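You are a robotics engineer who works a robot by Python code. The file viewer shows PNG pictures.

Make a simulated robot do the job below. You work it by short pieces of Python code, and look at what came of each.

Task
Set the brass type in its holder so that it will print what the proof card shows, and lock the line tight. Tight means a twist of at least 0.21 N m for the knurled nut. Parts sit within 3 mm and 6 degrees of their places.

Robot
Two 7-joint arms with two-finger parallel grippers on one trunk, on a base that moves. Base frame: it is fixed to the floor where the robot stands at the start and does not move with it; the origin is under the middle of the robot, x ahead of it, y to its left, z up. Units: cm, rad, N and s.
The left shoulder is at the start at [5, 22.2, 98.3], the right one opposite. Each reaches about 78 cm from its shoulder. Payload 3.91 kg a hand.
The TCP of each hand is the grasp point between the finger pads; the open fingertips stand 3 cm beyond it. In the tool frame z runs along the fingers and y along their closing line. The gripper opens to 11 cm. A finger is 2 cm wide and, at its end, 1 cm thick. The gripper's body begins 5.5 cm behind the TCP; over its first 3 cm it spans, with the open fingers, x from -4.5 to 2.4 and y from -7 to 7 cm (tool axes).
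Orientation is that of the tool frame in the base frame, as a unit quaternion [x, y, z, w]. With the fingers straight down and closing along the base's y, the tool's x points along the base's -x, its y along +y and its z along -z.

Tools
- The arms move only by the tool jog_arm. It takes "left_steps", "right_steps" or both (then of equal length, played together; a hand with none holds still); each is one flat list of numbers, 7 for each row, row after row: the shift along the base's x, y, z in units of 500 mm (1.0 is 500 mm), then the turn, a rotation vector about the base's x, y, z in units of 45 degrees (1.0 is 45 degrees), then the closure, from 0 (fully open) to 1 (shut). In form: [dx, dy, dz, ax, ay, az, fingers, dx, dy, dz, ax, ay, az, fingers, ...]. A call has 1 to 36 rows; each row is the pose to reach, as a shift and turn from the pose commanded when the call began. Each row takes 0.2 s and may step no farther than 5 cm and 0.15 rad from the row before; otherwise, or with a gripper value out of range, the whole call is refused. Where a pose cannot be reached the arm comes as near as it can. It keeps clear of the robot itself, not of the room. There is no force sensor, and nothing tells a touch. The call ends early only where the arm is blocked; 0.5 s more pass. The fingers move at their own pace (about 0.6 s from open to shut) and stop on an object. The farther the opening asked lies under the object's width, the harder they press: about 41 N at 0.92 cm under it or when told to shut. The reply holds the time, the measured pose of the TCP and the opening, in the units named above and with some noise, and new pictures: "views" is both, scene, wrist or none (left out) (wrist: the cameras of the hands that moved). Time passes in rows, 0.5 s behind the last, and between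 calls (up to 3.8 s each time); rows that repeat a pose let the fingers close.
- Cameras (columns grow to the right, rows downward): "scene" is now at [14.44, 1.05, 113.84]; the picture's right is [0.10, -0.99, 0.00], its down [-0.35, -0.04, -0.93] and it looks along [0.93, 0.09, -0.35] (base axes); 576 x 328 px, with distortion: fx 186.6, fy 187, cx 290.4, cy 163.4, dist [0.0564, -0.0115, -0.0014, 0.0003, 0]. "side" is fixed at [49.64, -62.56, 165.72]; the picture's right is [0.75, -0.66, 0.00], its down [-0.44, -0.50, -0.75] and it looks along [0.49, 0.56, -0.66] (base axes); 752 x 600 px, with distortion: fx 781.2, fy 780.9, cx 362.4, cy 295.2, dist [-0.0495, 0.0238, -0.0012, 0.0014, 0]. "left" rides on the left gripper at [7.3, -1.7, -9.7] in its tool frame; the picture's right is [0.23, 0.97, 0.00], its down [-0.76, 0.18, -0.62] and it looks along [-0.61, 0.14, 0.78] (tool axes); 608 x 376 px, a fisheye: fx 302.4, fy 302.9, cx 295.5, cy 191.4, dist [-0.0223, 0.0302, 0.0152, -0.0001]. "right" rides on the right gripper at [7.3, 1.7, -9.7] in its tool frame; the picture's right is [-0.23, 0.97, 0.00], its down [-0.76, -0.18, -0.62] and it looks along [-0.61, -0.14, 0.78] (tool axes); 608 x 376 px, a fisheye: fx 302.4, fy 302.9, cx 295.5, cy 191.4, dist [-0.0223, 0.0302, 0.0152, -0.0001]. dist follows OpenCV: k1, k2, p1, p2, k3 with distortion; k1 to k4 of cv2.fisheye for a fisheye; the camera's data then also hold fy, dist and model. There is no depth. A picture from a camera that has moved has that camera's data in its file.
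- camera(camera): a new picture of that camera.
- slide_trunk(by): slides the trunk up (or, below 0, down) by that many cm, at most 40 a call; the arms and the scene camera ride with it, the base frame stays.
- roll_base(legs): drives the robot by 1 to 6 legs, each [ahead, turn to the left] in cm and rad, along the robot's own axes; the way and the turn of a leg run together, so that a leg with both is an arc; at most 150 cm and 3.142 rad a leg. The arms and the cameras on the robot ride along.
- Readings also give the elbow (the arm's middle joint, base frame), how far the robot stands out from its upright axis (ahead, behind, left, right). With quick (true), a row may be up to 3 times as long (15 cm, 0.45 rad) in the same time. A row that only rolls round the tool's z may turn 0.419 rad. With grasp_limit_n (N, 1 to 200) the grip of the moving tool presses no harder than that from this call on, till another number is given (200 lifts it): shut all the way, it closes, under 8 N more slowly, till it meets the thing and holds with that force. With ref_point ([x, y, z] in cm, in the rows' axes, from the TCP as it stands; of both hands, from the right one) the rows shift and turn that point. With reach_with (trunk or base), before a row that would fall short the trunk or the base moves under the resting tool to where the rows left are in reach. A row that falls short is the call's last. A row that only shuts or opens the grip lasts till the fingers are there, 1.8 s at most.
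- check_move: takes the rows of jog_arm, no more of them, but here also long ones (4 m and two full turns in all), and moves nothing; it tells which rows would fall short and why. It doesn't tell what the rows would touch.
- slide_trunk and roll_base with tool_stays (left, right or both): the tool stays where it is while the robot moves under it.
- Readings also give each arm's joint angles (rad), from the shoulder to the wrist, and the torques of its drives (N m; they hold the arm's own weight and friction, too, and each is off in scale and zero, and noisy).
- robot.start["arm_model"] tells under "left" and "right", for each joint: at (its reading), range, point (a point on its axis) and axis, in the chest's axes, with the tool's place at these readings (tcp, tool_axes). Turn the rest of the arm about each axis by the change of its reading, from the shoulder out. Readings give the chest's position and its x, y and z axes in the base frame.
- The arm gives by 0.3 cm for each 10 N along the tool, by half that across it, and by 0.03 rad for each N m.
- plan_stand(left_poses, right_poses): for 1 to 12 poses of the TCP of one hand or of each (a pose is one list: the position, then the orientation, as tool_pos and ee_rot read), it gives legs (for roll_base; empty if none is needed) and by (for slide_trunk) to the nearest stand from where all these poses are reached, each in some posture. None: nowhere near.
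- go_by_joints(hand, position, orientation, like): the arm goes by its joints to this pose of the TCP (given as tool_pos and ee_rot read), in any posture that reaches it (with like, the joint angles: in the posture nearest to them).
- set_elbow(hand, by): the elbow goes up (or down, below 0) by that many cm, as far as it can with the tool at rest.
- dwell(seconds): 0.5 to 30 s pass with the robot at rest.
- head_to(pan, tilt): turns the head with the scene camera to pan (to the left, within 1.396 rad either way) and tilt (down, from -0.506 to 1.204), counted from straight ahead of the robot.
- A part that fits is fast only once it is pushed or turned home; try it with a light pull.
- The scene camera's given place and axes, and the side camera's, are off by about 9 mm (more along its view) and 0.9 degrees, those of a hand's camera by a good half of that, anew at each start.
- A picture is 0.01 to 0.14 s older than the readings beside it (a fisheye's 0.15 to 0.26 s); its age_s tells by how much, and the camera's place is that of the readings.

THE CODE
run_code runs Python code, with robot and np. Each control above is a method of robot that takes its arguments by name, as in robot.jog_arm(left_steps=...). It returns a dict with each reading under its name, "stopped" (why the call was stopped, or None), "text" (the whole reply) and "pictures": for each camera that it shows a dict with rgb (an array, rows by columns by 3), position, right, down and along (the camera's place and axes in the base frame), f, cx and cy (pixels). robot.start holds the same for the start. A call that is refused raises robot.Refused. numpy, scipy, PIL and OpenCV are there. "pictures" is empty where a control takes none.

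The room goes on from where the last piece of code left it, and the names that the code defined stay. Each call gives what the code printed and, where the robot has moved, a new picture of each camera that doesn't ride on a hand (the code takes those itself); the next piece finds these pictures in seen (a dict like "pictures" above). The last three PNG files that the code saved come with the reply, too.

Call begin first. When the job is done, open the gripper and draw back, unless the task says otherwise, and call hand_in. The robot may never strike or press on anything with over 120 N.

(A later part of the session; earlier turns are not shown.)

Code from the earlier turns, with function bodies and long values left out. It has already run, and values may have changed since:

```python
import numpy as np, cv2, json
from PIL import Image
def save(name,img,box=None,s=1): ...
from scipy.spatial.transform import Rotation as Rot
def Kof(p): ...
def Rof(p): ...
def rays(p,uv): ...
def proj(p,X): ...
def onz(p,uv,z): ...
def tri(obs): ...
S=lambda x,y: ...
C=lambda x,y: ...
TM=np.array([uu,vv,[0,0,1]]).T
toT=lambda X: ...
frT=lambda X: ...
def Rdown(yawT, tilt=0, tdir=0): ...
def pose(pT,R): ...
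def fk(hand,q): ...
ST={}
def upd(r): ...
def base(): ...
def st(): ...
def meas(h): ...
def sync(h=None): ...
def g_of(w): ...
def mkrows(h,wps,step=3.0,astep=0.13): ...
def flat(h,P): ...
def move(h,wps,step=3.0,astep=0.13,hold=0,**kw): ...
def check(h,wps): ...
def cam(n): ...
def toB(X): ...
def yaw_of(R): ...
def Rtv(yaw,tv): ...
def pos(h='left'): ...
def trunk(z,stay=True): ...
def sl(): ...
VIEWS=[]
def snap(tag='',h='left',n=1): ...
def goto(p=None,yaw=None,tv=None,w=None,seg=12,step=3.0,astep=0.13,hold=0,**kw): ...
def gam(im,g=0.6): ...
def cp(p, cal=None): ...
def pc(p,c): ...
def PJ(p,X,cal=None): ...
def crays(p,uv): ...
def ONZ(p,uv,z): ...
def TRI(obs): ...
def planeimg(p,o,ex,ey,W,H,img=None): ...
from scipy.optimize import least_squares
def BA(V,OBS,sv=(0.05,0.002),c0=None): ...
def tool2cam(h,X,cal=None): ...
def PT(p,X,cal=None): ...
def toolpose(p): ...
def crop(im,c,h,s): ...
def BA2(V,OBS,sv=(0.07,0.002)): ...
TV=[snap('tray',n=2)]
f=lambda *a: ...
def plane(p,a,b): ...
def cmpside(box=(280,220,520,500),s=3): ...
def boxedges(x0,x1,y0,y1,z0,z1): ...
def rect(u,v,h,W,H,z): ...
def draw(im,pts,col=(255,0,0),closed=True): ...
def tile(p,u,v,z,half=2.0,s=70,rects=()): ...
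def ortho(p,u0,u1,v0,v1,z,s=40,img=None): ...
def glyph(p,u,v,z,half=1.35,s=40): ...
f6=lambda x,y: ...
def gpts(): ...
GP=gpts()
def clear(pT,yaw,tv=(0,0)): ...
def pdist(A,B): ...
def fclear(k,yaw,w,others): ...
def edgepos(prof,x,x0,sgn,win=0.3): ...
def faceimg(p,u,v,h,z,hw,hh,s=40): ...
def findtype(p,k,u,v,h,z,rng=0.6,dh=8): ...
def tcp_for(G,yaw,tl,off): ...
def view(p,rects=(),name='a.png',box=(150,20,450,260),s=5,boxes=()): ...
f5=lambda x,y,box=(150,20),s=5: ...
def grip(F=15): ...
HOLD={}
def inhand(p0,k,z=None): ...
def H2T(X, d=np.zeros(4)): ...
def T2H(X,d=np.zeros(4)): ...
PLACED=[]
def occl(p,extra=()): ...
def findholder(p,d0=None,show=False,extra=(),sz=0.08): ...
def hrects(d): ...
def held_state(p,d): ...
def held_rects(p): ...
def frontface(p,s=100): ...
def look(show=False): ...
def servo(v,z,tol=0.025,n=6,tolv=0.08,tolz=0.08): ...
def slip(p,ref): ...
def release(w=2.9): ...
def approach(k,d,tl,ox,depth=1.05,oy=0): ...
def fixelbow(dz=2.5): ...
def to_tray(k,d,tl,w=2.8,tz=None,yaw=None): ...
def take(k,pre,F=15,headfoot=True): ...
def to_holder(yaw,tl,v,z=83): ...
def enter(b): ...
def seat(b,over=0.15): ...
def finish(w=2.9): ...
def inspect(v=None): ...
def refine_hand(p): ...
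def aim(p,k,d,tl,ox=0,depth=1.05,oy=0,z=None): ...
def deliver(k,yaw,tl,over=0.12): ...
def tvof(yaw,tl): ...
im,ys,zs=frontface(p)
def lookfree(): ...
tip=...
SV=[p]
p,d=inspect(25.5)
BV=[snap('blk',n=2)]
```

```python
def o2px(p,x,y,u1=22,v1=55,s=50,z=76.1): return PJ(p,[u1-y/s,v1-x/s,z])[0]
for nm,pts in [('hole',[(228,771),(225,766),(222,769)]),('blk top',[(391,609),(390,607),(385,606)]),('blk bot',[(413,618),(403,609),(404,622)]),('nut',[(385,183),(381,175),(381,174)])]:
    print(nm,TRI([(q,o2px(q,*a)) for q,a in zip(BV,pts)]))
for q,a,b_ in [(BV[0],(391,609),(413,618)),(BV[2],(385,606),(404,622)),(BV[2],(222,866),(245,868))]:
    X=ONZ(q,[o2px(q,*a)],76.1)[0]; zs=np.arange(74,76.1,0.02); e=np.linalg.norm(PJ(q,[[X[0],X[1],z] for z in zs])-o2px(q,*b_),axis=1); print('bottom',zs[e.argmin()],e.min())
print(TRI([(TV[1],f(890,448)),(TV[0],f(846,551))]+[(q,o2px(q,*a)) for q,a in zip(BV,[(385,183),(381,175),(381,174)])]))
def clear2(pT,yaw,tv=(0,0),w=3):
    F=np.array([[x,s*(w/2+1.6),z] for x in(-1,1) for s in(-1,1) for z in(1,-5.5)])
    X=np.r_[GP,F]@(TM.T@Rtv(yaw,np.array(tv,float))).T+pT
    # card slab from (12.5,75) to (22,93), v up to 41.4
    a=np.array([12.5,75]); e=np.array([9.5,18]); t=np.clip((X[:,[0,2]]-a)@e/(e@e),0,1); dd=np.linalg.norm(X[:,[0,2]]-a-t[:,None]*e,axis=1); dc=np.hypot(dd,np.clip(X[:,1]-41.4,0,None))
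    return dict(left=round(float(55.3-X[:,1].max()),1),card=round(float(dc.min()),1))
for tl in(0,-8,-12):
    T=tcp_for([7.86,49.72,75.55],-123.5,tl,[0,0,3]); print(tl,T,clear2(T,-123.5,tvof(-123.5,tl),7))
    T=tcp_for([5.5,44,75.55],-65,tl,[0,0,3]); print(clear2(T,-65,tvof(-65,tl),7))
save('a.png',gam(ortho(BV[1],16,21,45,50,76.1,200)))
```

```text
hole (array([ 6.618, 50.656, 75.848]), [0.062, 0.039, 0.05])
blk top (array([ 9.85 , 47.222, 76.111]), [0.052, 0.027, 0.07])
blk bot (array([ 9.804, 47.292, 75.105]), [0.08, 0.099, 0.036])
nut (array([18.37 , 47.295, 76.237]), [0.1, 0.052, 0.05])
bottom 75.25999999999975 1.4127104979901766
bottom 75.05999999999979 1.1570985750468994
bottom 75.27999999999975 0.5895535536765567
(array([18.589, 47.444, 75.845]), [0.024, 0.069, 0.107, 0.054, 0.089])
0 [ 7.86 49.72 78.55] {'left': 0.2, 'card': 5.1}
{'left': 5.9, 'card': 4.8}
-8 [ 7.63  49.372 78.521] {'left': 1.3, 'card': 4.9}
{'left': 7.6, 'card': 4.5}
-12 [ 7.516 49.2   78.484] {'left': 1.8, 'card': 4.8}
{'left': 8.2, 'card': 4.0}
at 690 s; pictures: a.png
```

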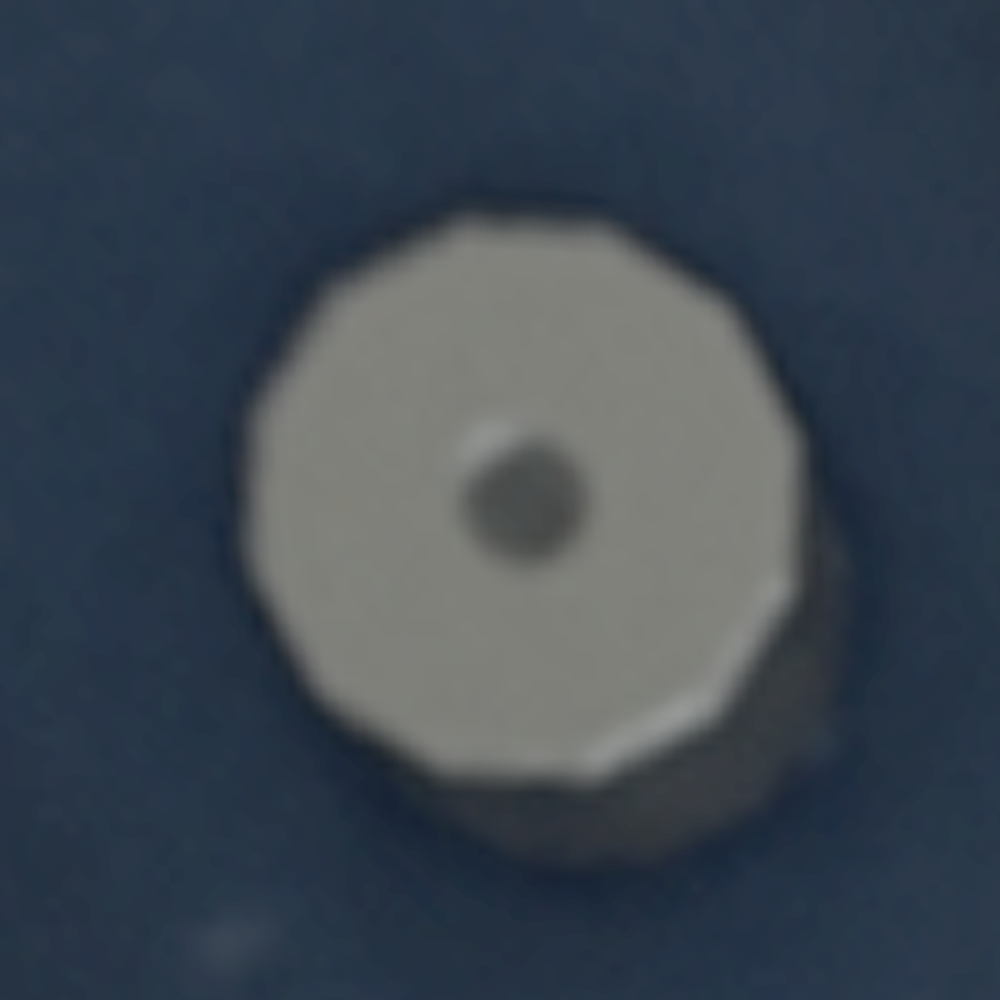

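```python
ZB=76.05
def findblock(p,u,v,z,half=4.5,s=50,show=None):
    im=ortho(p,u-half,u+half,v-half,v+half,z,s); f_=im.astype(float); g=f_[...,1]; bl=(f_[...,2]>1.35*f_[...,0]+3)
    top=np.percentile(g[bl],97); m=(bl&(g>0.62*top)).astype(np.uint8); m=cv2.morphologyEx(m,cv2.MORPH_OPEN,np.ones((5,5),np.uint8))
    cs,_=cv2.findContours(m,cv2.RETR_EXTERNAL,cv2.CHAIN_APPROX_NONE); c=max(cs,key=cv2.contourArea); (cx,cy),(a,b_),ang=cv2.minAreaRect(c)
    full=np.zeros_like(m); cv2.drawContours(full,[c],-1,1,-1); hole=cv2.erode(full,np.ones((9,9),np.uint8))&(1-m); n,lab,stt,cen=cv2.connectedComponentsWithStats(hole); k=1+np.argmax(stt[1:,4]); hx,hy=cen[k]
    C_=np.array([u+half-cy/s,v+half-cx/s]); Hh=np.array([u+half-hy/s,v+half-hx/s]); t=np.radians(ang if a>b_ else ang+90); dd=np.array([-np.sin(t),-np.cos(t)]); dd*=np.sign(dd@(C_-Hh))
    if show:
        im=gam(im).copy(); draw(im,cv2.boxPoints(((cx,cy),(a,b_),ang))); cv2.circle(im,(int(hx),int(hy)),2,(255,0,0),-1); save(show,im,None,2)
    r=dict(c=C_,hole=Hh,th=np.degrees(np.arctan2(dd[1],dd[0])),L=max(a,b_)/s,W=min(a,b_)/s,dia=2*np.sqrt(stt[k,4]/np.pi)/s); print({k:np.round(x,2).tolist() for k,x in r.items()}); return r
for q in BV: findblock(q,8,49.7,ZB)
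T=tcp_for([7.86,49.72,75.52],-123.5,-9,[0,0,3])
goto([7.5,47,85],yaw=-123.5,tv=tvof(-123.5,-9),w=7.2); goto(T+[0,0,2.2],step=1); sl()
p=snap('blk',n=2); B=findblock(p,8,49.7,ZB,show='a.png')
view(p,name='b.png',s=4)
```

```text
{'c': [7.71, 49.77], 'hole': [6.56, 50.46], 'th': -32.47, 'L': 6.19, 'W': 2.18, 'dia': 0.67}
{'c': [7.84, 49.74], 'hole': [6.67, 50.54], 'th': -32.84, 'L': 6.14, 'W': 2.04, 'dia': 0.74}
{'c': [7.81, 49.79], 'hole': [6.61, 50.6], 'th': -32.75, 'L': 6.31, 'W': 2.08, 'dia': 0.69}
tcp [ 7.53  49.357 80.85 ] yaw -123.7 z [ 0.095  0.133 -0.987] w 7.2 elb [ -4.3  44.9 126.6] q [0.85, 1.923, -2.122, 1.712, -1.791, 0.278, -1.639] chest 121.63
{'c': [7.7, 49.88], 'hole': [6.54, 50.67], 'th': -32.76, 'L': 6.18, 'W': 2.05, 'dia': 0.71}
at 695 s; pictures: scene, side, a.png, b.png
```

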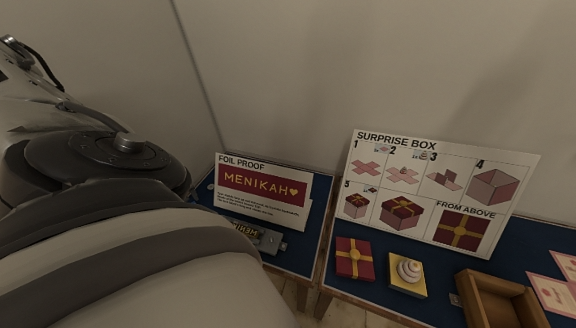

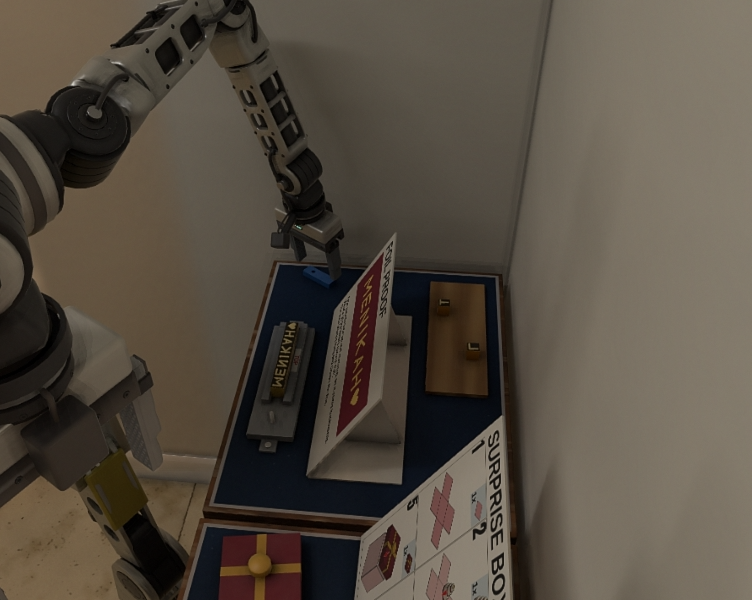

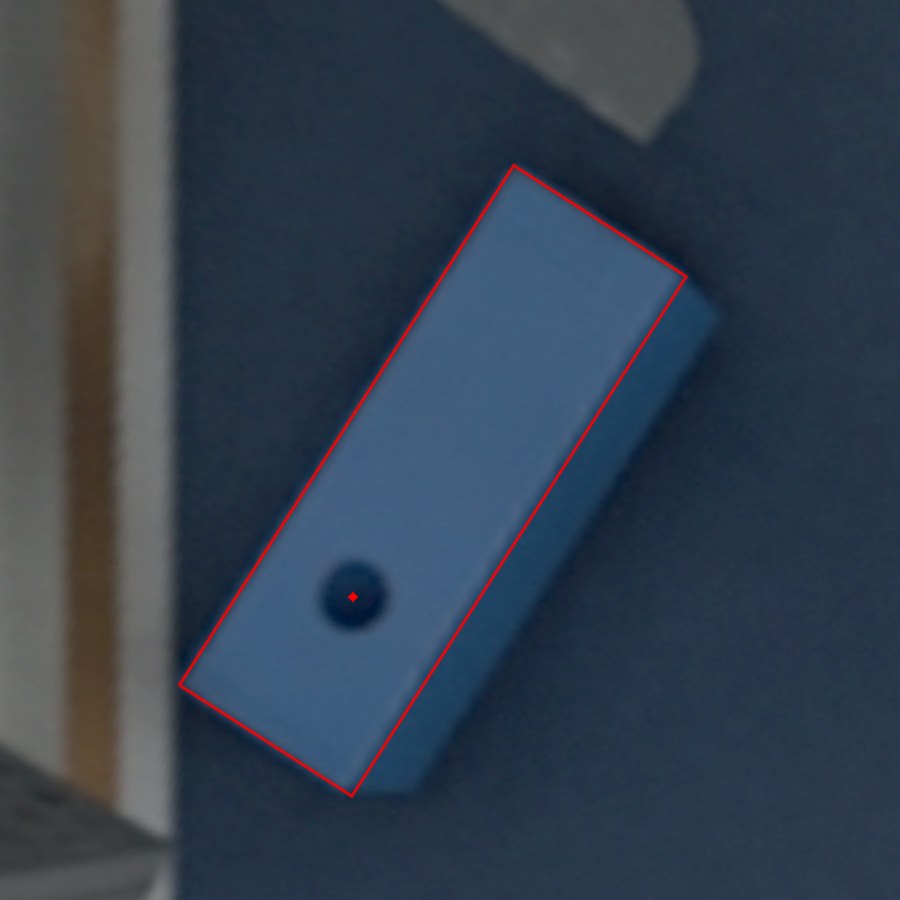

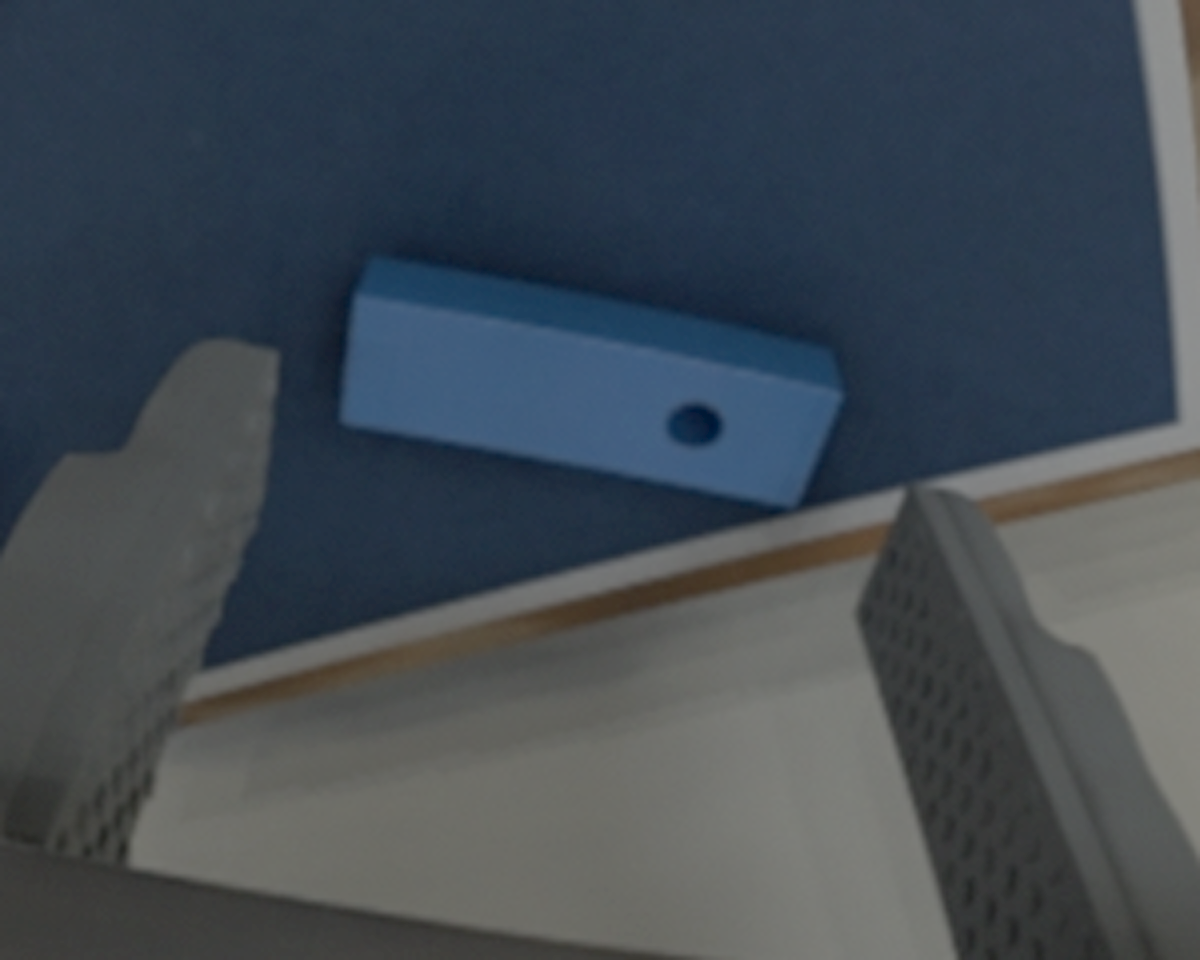

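```python
goto(pos()+[0,-0.5,1]); trunk(114); sl()
yw=B['th']-90; T=tcp_for([*B['c'],75.52],yw,-9,[0,0,3]); goto(T+[0,0,1.5],yaw=yw,tv=tvof(yw,-9),step=1)
p=snap('blk',n=2); B=findblock(p,8,49.7,ZB); T=tcp_for([*B['c'],75.52],yw,-9,[0,0,3]); err=toolpose(p)[1]-pos(); print(err)
goto(T-0.7*err,step=0.4); p=snap('blk',n=2); sl(); print(ST['left_joint torques']); B=findblock(p,8,49.7,ZB); Rt,t=toolpose(p); print(Rt.T@(np.r_[B['c'],ZB]-t))
grip(15); p0=snap('g',n=1); goto(pos()+[0,0,1.5],step=0.5); p=snap('g',n=1); sl()
Image.fromarray(np.hstack([view(q,name=None,s=2.8) for q in(p0,p)])).save('a.png')
```

```text
tcp [ 7.497 48.91  81.9  ] yaw -123.6 z [ 0.095  0.133 -0.987] w 7.2 elb [ -9.8  45.  124.6] q [0.801, 2.201, -1.878, 1.911, -1.606, 0.485, -1.885] chest 114.11
{'c': [7.81, 49.85], 'hole': [6.63, 50.63], 'th': -32.2, 'L': 6.21, 'W': 2.05, 'dia': 0.71}
[ 0.015 -0.161  0.011]
tcp [ 7.603 49.48  78.36 ] yaw -122.6 z [ 0.084  0.132 -0.988] w 7.2 elb [ -7.7  45.2 122.7] q [0.81, 2.086, -1.965, 1.819, -1.627, 0.408, -1.833] chest 114.12
[-1.73, 7.6, 3.93, -1.28, -0.07, -0.1, -0.06]
{'c': [7.73, 49.75], 'hole': [6.59, 50.58], 'th': -32.74, 'L': 6.11, 'W': 2.12, 'dia': 0.71}
[-0.035 -0.015  2.313]
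width 6.18
tcp [ 7.419 49.487 79.76 ] yaw -122.7 z [ 0.086  0.13  -0.988] w 6.18 elb [ -8.5  44.6 123.6] q [0.799, 2.133, -1.929, 1.847, -1.59, 0.438, -1.878] chest 114.12
at 706 s; pictures: scene, side, a.png
```

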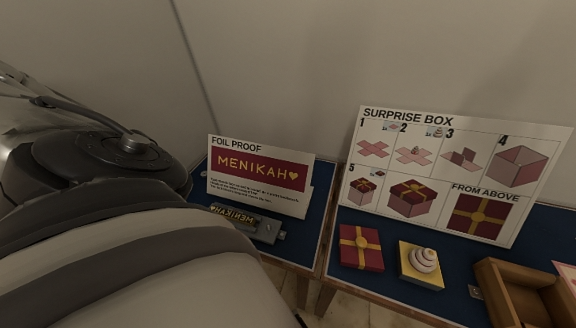

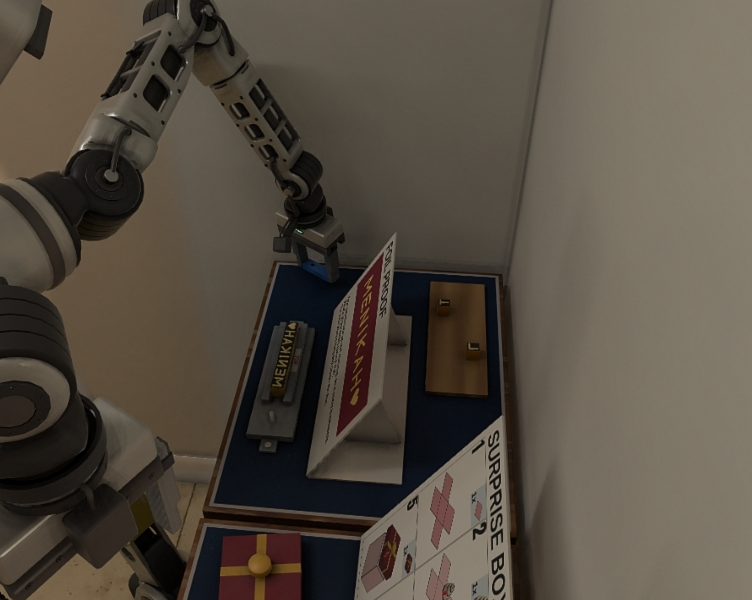

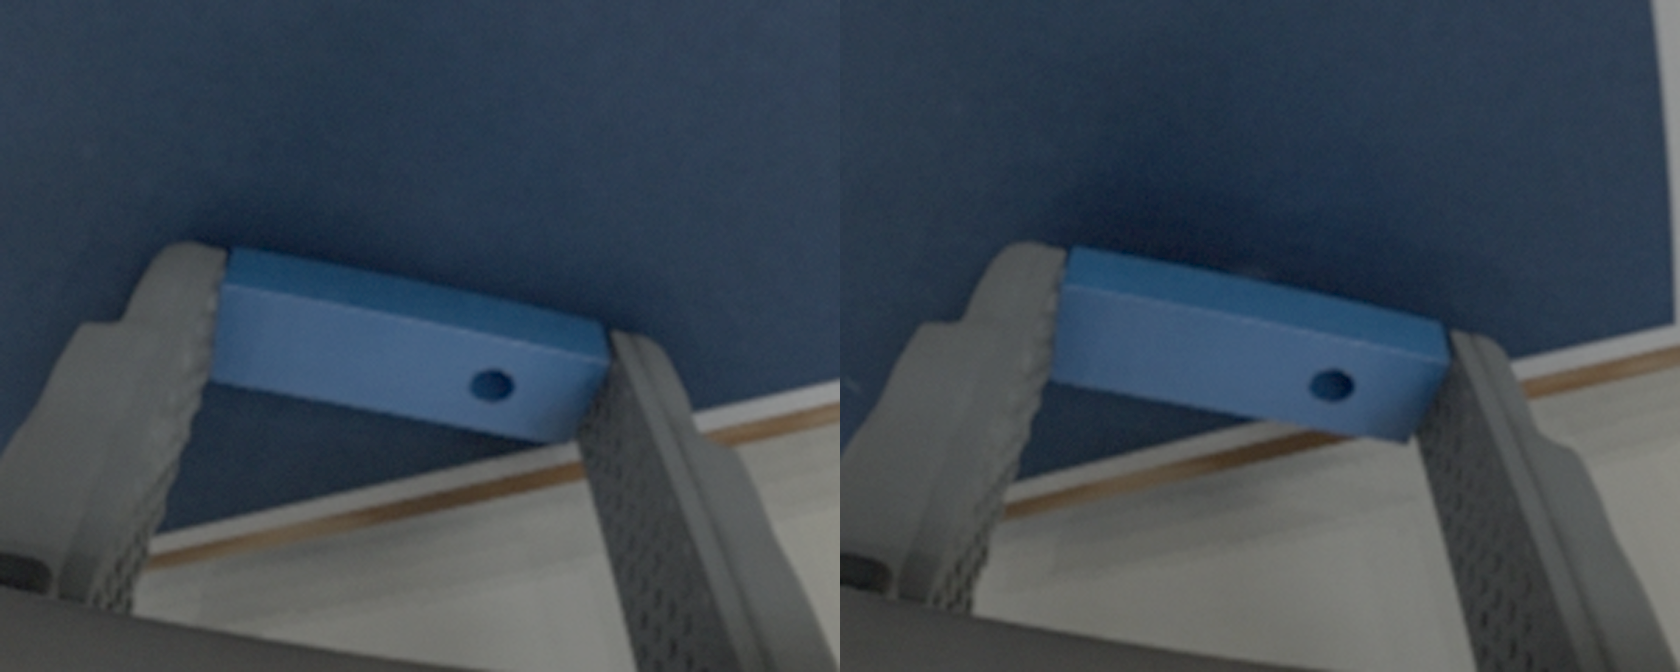

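```python
zc=pos()[2]-1.5
T=tcp_for([6,44.8,75.5],-58,-9,[0,0,3]); print(clear2(T,-58,tvof(-58,-9),7))
goto([T[0],T[1],80.2],yaw=-58,tv=tvof(-58,-9),step=1.2); goto([None,None,zc-0.03],step=0.3); upd(robot.dwell(seconds=0.5)); sl(); print(ST['left_joint torques'])
release(7.2); goto(pos()+[0,0,3.5],step=1)
goto([5.7,44.5,82.5],yaw=-148,tv=(0,0),w=3.2); sl()
p=snap('blk',n=2); B=findblock(p,6,44.8,ZB,show='a.png'); view(p,name='b.png',s=4)
```

```text
{'left': 6.4, 'card': 3.3}
tcp [ 6.234 44.308 78.36 ] yaw -58.3 z [-0.083  0.136 -0.987] w 6.18 elb [ -6.6  45.2 122.1] q [0.81, 2.047, -1.873, 1.944, -1.724, 0.667, -0.522] chest 114.14
[-1.02, 7.21, 4.33, -0.46, -0.02, -0.01, -0.07]
tcp [ 5.585 44.447 82.33 ] yaw -148.1 z [-0.    -0.003 -1.   ] w 3.17 elb [-11.8  44.9 124.5] q [0.883, 2.246, -1.868, 1.986, -1.431, 0.642, -2.457] chest 113.93
{'c': [5.84, 44.67], 'hole': [4.67, 43.98], 'th': 31.71, 'L': 6.32, 'W': 2.03, 'dia': 0.72}
at 716 s; pictures: scene, side, a.png, b.png
```

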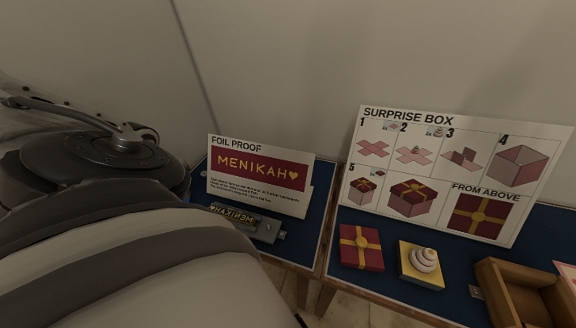

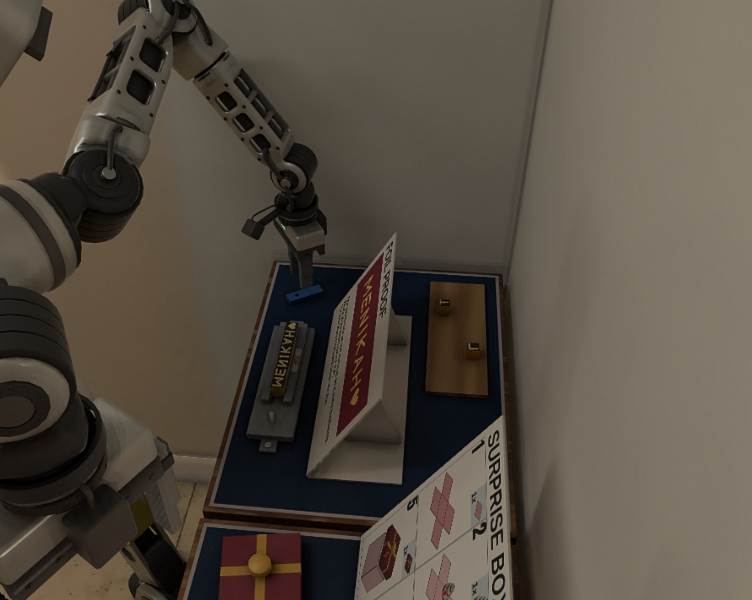

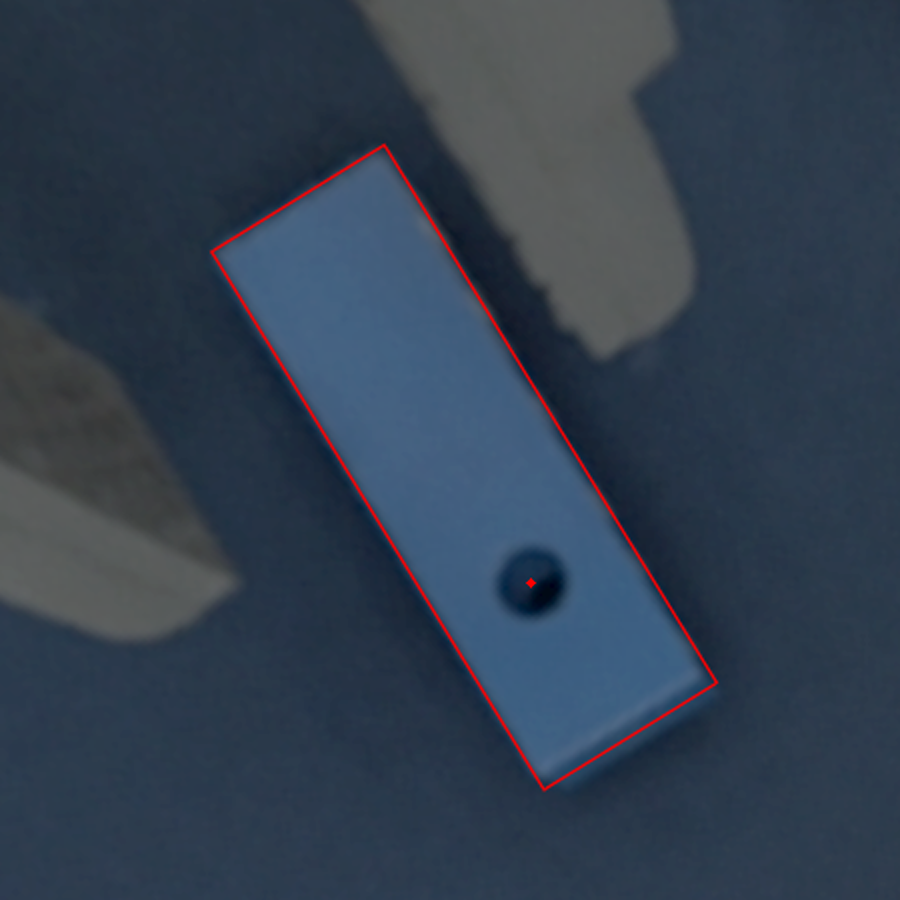

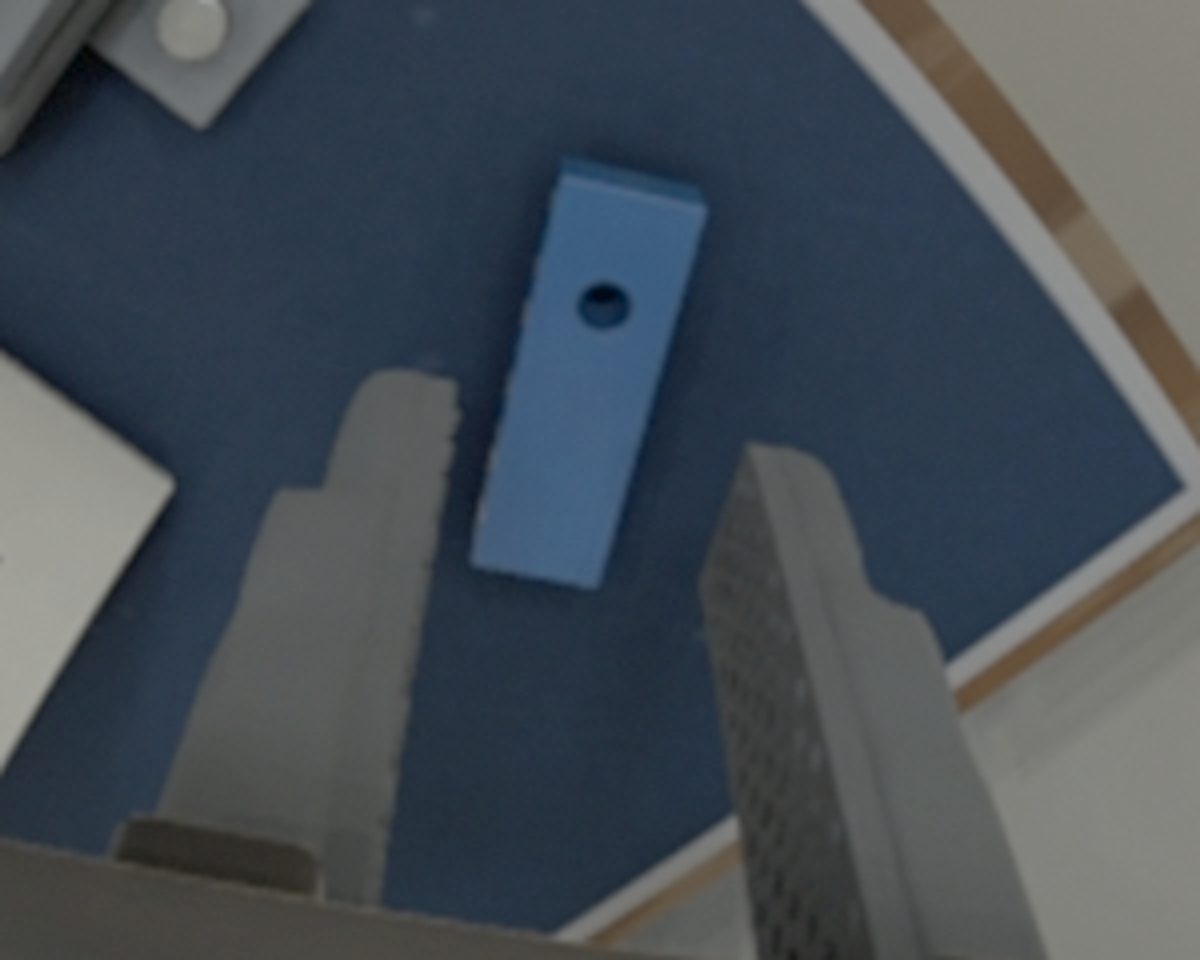

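```python
def blocktarget(B,z=75.3):
    a=np.radians(B['th']); return np.r_[B['hole']+1.45*np.array([np.cos(a),np.sin(a)]),z+3]
yw=B['th']-180; goto(blocktarget(B)+[0,0,1.6],yaw=yw,step=0.8)
p=snap('blk',n=2); B=findblock(p,6,44.8,ZB); err=toolpose(p)[1]-pos(); print(err)
goto(blocktarget(B)-0.7*err,yaw=B['th']-180,step=0.4); p=snap('blk',n=2); sl(); print(ST['left_joint torques']); B=findblock(p,6,44.8,ZB); Rt,t=toolpose(p); hin=Rt.T@(np.r_[B['hole'],ZB]-t); print(hin)
grip(22); p0=snap('g',n=2); goto(pos()+[0,0,2],step=0.5); p=snap('g',n=3); sl(); BH=p
Image.fromarray(np.hstack([view(q,name=None,box=(220,30,380,230),s=5) for q in(p0,p)])).save('a.png')
```

```text
{'c': [5.93, 44.59], 'hole': [4.81, 43.94], 'th': 31.79, 'L': 6.39, 'W': 2.03, 'dia': 0.73}
[-0.122 -0.115 -0.168]
tcp [ 6.061 44.782 78.28 ] yaw -148.6 z [ 0.001 -0.002 -1.   ] w 3.17 elb [ -9.5  45.4 121.5] q [0.918, 2.117, -1.984, 1.894, -1.477, 0.546, -2.419] chest 113.98
[-1.8, 6.38, 4.28, -0.88, 0.0, -0.03, -0.07]
{'c': [5.81, 44.6], 'hole': [4.7, 43.95], 'th': 31.58, 'L': 6.32, 'W': 1.99, 'dia': 0.73}
[1.565 0.035 2.115]
width 1.89
tcp [ 6.082 44.79  80.33 ] yaw -148.3 z [ 0.001 -0.002 -1.   ] w 1.89 elb [-10.4  45.4 122.9] q [0.902, 2.175, -1.925, 1.93, -1.45, 0.597, -2.443] chest 113.98
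at 726 s; pictures: scene, side, a.png
```

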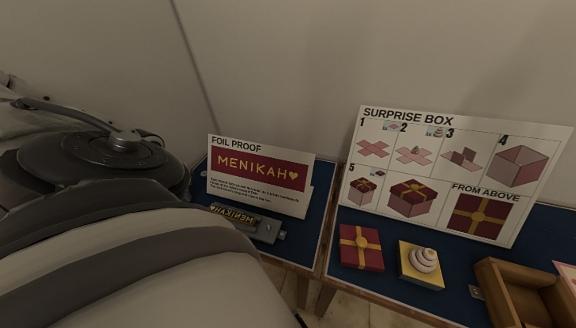

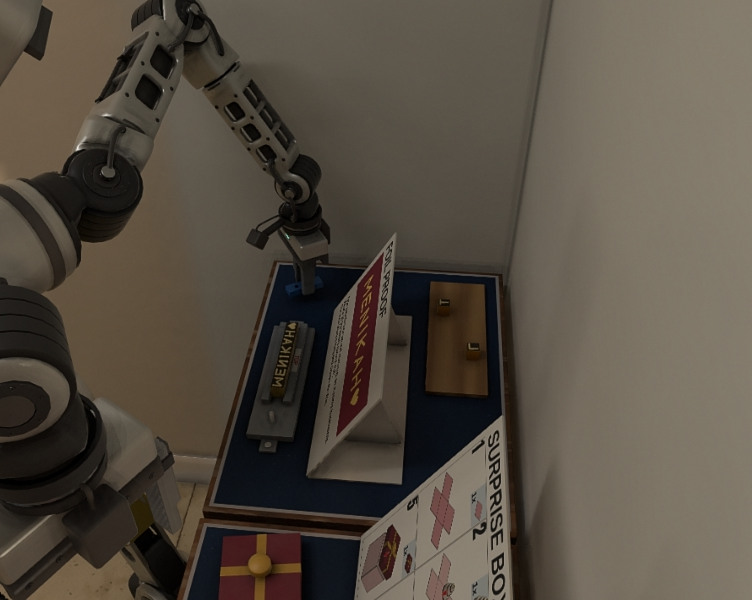

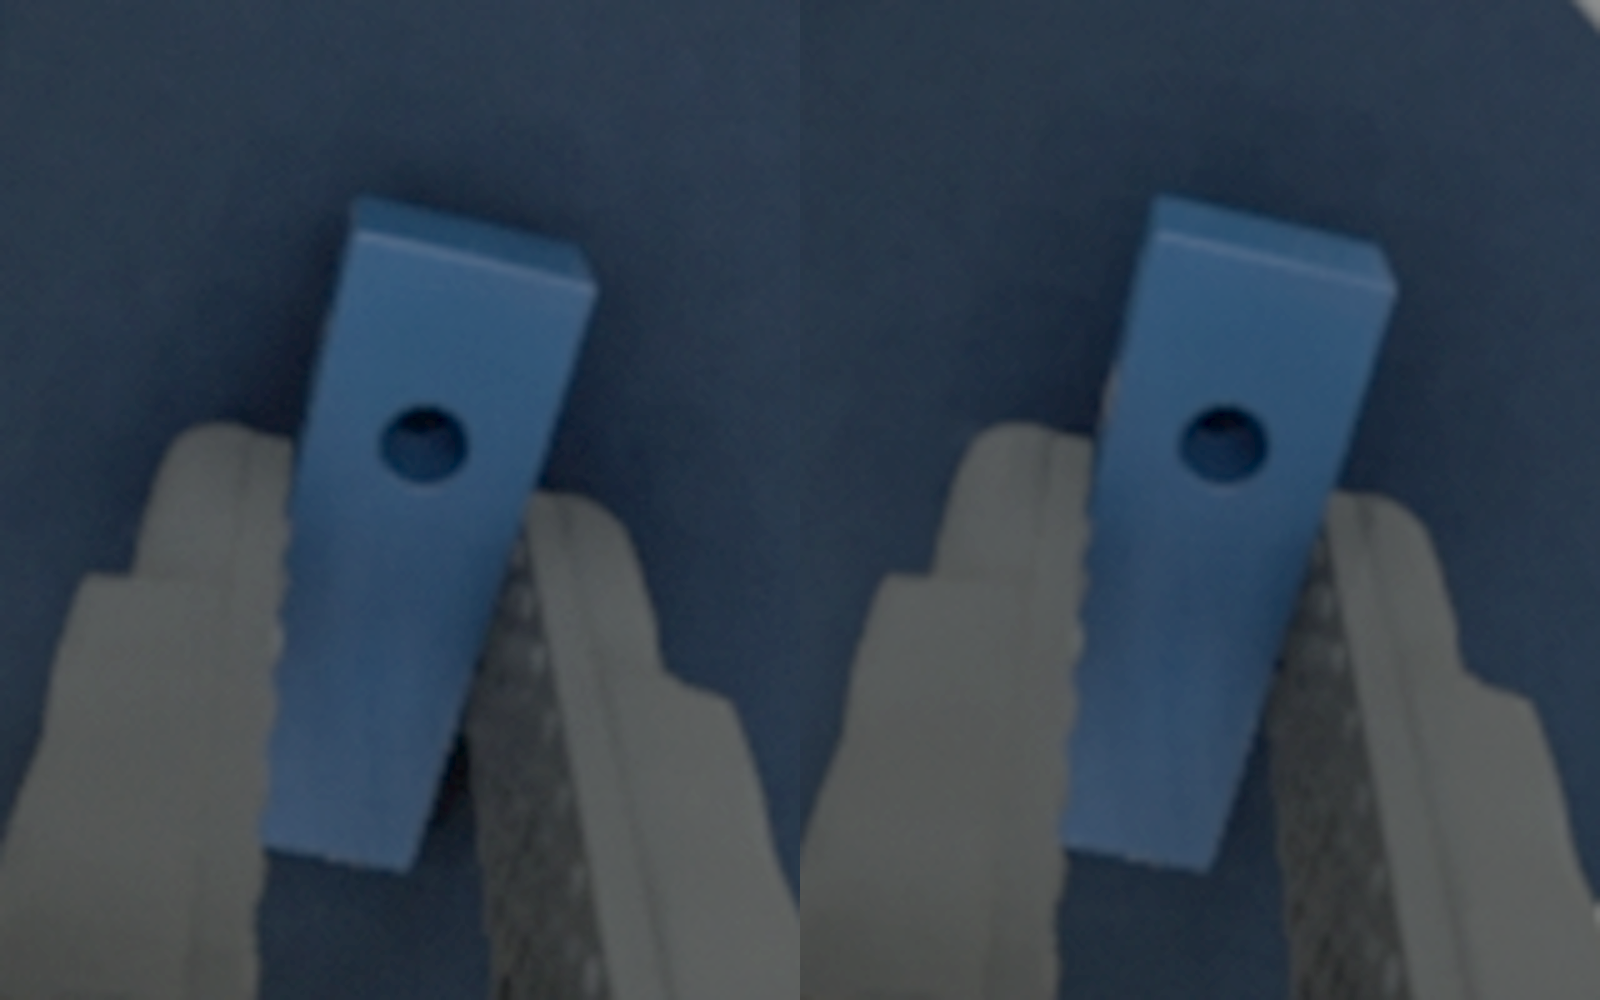

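```python
fb=lambda x,y:(220+(x-800+.5)/5-.5,30+(y+.5)/5-.5)
def blkpts(x):
    x0,y0,z0,pit,hs=x; R=Rot.from_euler('y',pit).as_matrix()
    L=np.array([[hs,-.98,0],[hs,.98,0],[hs-6.18,.98,0],[0,0,0],[hs,-.98,.95],[hs,.98,.95]]); return L@R.T+[x0,y0,z0]
obs=np.array([fb(*a) for a in[(1157,232),(1397,289),(1210,872),(1224,445),(1160,194),(1380,245)]])
s=least_squares(lambda x:np.r_[((PT(BH,blkpts(x))-obs)/0.3).ravel(),x[3]/0.01,(x[2]-2.15)/0.12],[1.5,0,2.1,0,1.65]); print(s.x,np.degrees(s.x[3]),(s.fun*0.3).round(2))
BK=s.x.copy()
goto([6,42,84],step=1.5); trunk(122,stay=False); goto([7,30,90],yaw=-90); sl(); fixelbow(1.5)
goto([5.8,20.5,88]); goto([5.8,20.5,83.2],step=1.5); sl()
HOLD.clear()
def blkmask(p):
    x0,y0,z0,pit,hs=BK; return [PT(p,[[x0+a,y0+b_,z0+c] for a in(hs+.05,hs-6.25) for b_ in(-1.05,1.05) for c in(0,1.05)])]
p=snap('stud',n=3); d=findholder(p,show=True,sz=0.05,extra=blkmask(p)); SV.append(p)
view(p,hrects(d),box=(200,0,400,220),s=6)
```

```text
[1.505 0.021 2.256 0.007 1.69 ] 0.42620996994442834 [-0.56 -0.53  0.28 -0.69  0.45 -0.35  0.39  0.11 -1.01  0.61  0.57  0.91  0.22  0.27]
tcp [ 6.928 30.047 90.03 ] yaw -89.9 z [-0.007 -0.002 -1.   ] w 1.89 elb [ -7.   45.4 128.9] q [0.908, 2.046, -1.737, 2.325, -1.916, 0.826, -0.651] chest 122.06
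tcp [ 5.643 20.604 83.18 ] yaw -89.9 z [-0.005 -0.002 -1.   ] w 1.89 elb [  2.3  42.7 120.5] q [1.292, 1.613, -2.232, 2.318, -2.307, 0.925, -0.084] chest 121.84
  holder d [ 0.098  0.056 -0.153] yaw -0.10 {'end': (-0.0, 1), 'plate-1': (-0.01, 4), 'plate1': (-0.0, 5), 'rail-2': (-0.03, 2), 'rail2': (-0.01, 1)}
at 737 s; pictures: scene, side, a.png
```

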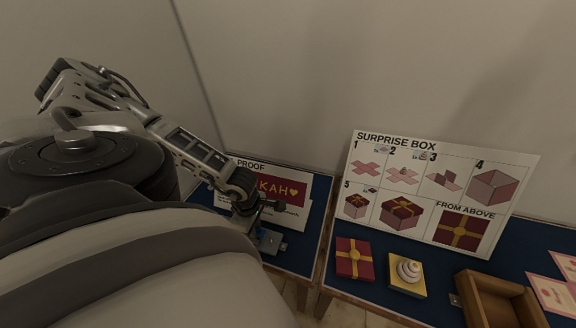

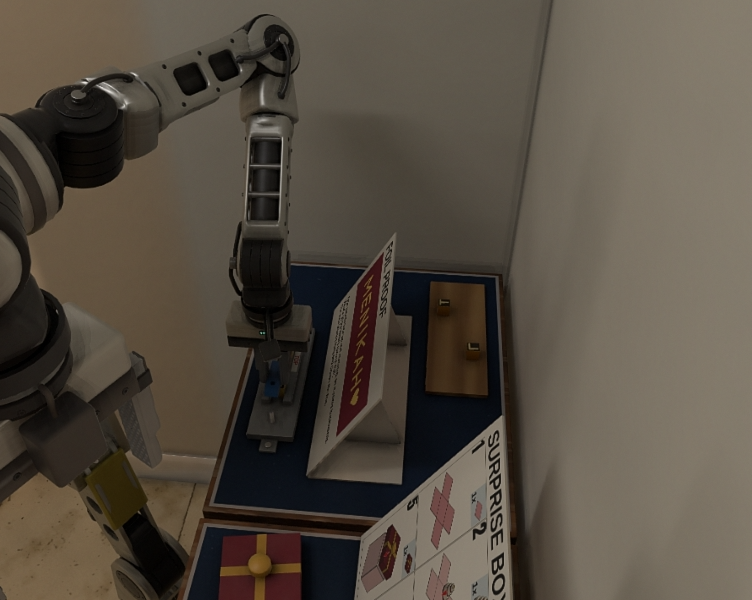

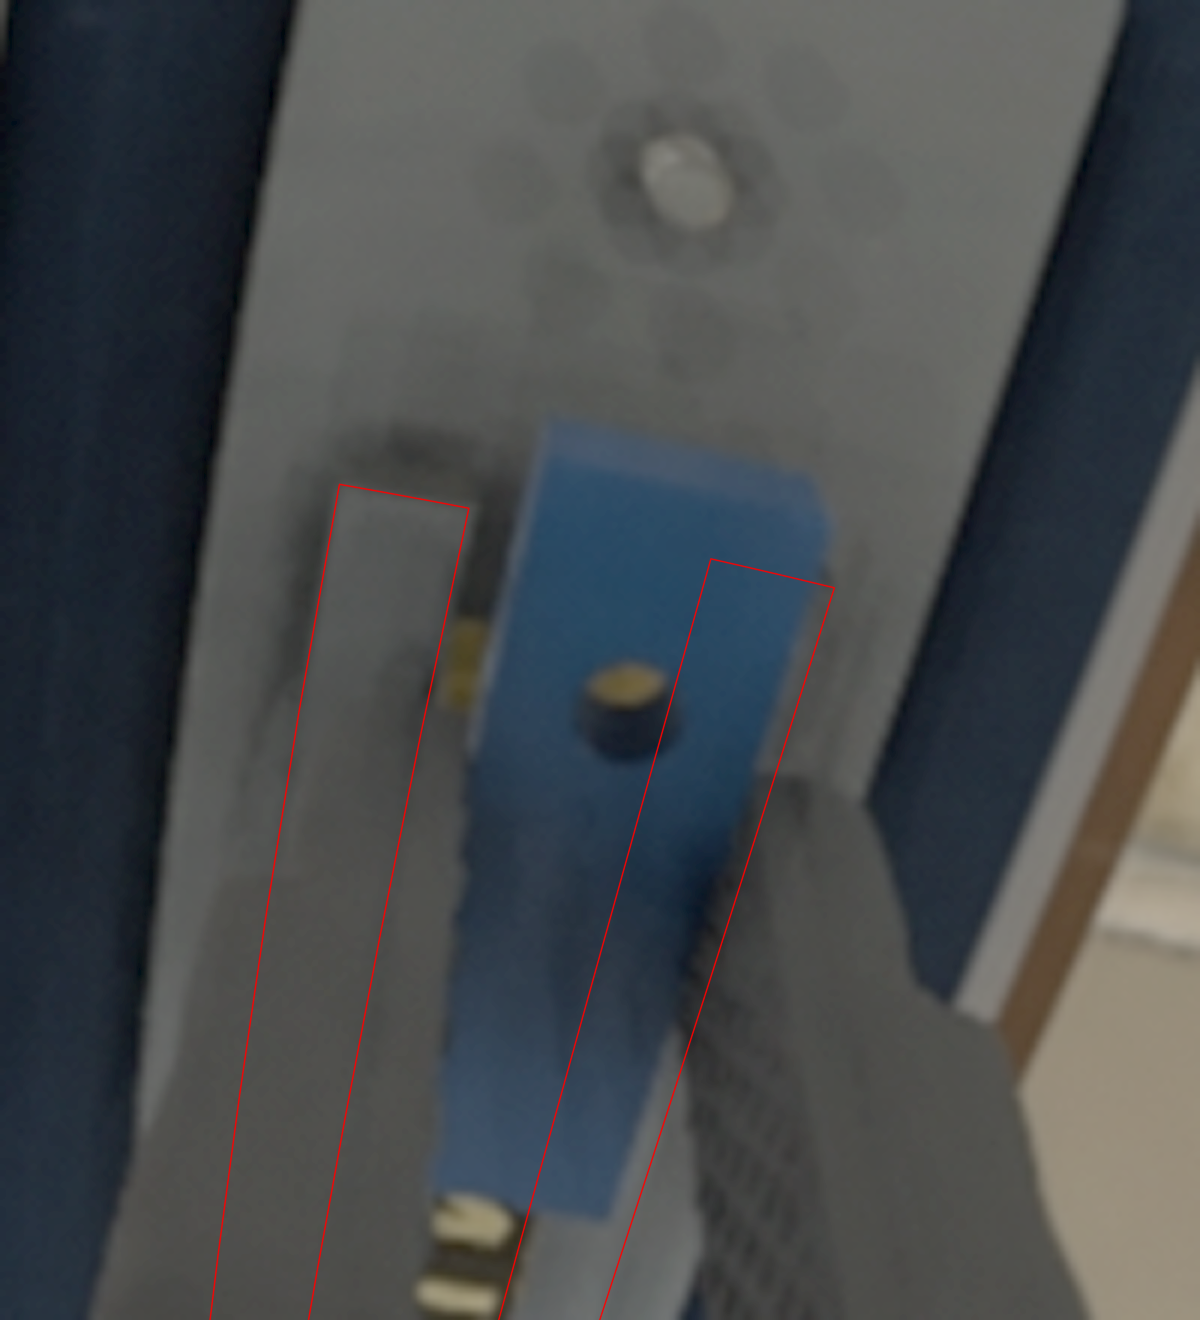

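```python
goto([5.85,19.6,82.3],step=0.6); p=snap('stud',n=4); d=findholder(p,show=True,sz=0.05,extra=blkmask(p)); SV.append(p)
def studtile(p,d,z):
    c=H2T([0,15.79,z],d)[0]; im=gam(ortho(p,c[0]-1,c[0]+1,c[1]-1,c[1]+1,c[2],200),1.0).astype(float); im=np.clip((im-im.min())/(im.max()-im.min())*255,0,255).astype(np.uint8).copy()
    cv2.circle(im,(200,200),60,(255,0,0),1,cv2.LINE_AA); return im
pp=[VIEWS[[i for i,x in enumerate(VIEWS) if x is SV[0]][0]-1],SV[0],SV[1],SV[2]]
dd=[findholder(q,sz=0.05,show=True,extra=blkmask(q) if i>1 else ()) for i,q in enumerate(pp)]
save('b.png',np.vstack([np.hstack([studtile(q,e,z) for q,e in zip(pp,dd)]) for z in(1.12,-1)]))
view(p,hrects(d)+[H2T([[-3.42,13.21,-1],[3.42,13.21,-1],[3.42,20,-1],[-3.42,20,-1]],d)],box=(200,0,420,220),s=6)
```

```text
holder d [ 0.081  0.    -0.048] yaw -0.09 {'plate-1': (-0.01, 3), 'plate1': (-0.01, 4), 'rail-2': (-0.04, 1)}
  holder d [ 0.036  0.019 -0.014] yaw -0.05 {'plate-1': (-0.0, 4), 'plate1': (0.0, 7), 'plend': (-0.0, 1), 'rail2': (-0.02, 1)}
  holder d [ 0.023  0.123 -0.018] yaw -0.07 {'end': (0.01, 2), 'labR': (-0.01, 1), 'plate-1': (-0.0, 13), 'plate1': (0.0, 12), 'rail-2': (-0.01, 14), 'rail2': (-0.02, 8)}
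  holder d [ 0.098  0.056 -0.153] yaw -0.10 {'end': (-0.0, 1), 'plate-1': (-0.01, 4), 'plate1': (-0.0, 5), 'rail-2': (-0.03, 2), 'rail2': (-0.01, 1)}
  holder d [ 0.081  0.    -0.048] yaw -0.09 {'plate-1': (-0.01, 3), 'plate1': (-0.01, 4), 'rail-2': (-0.04, 1)}
at 740 s; pictures: scene, side, b.png, a.png
```

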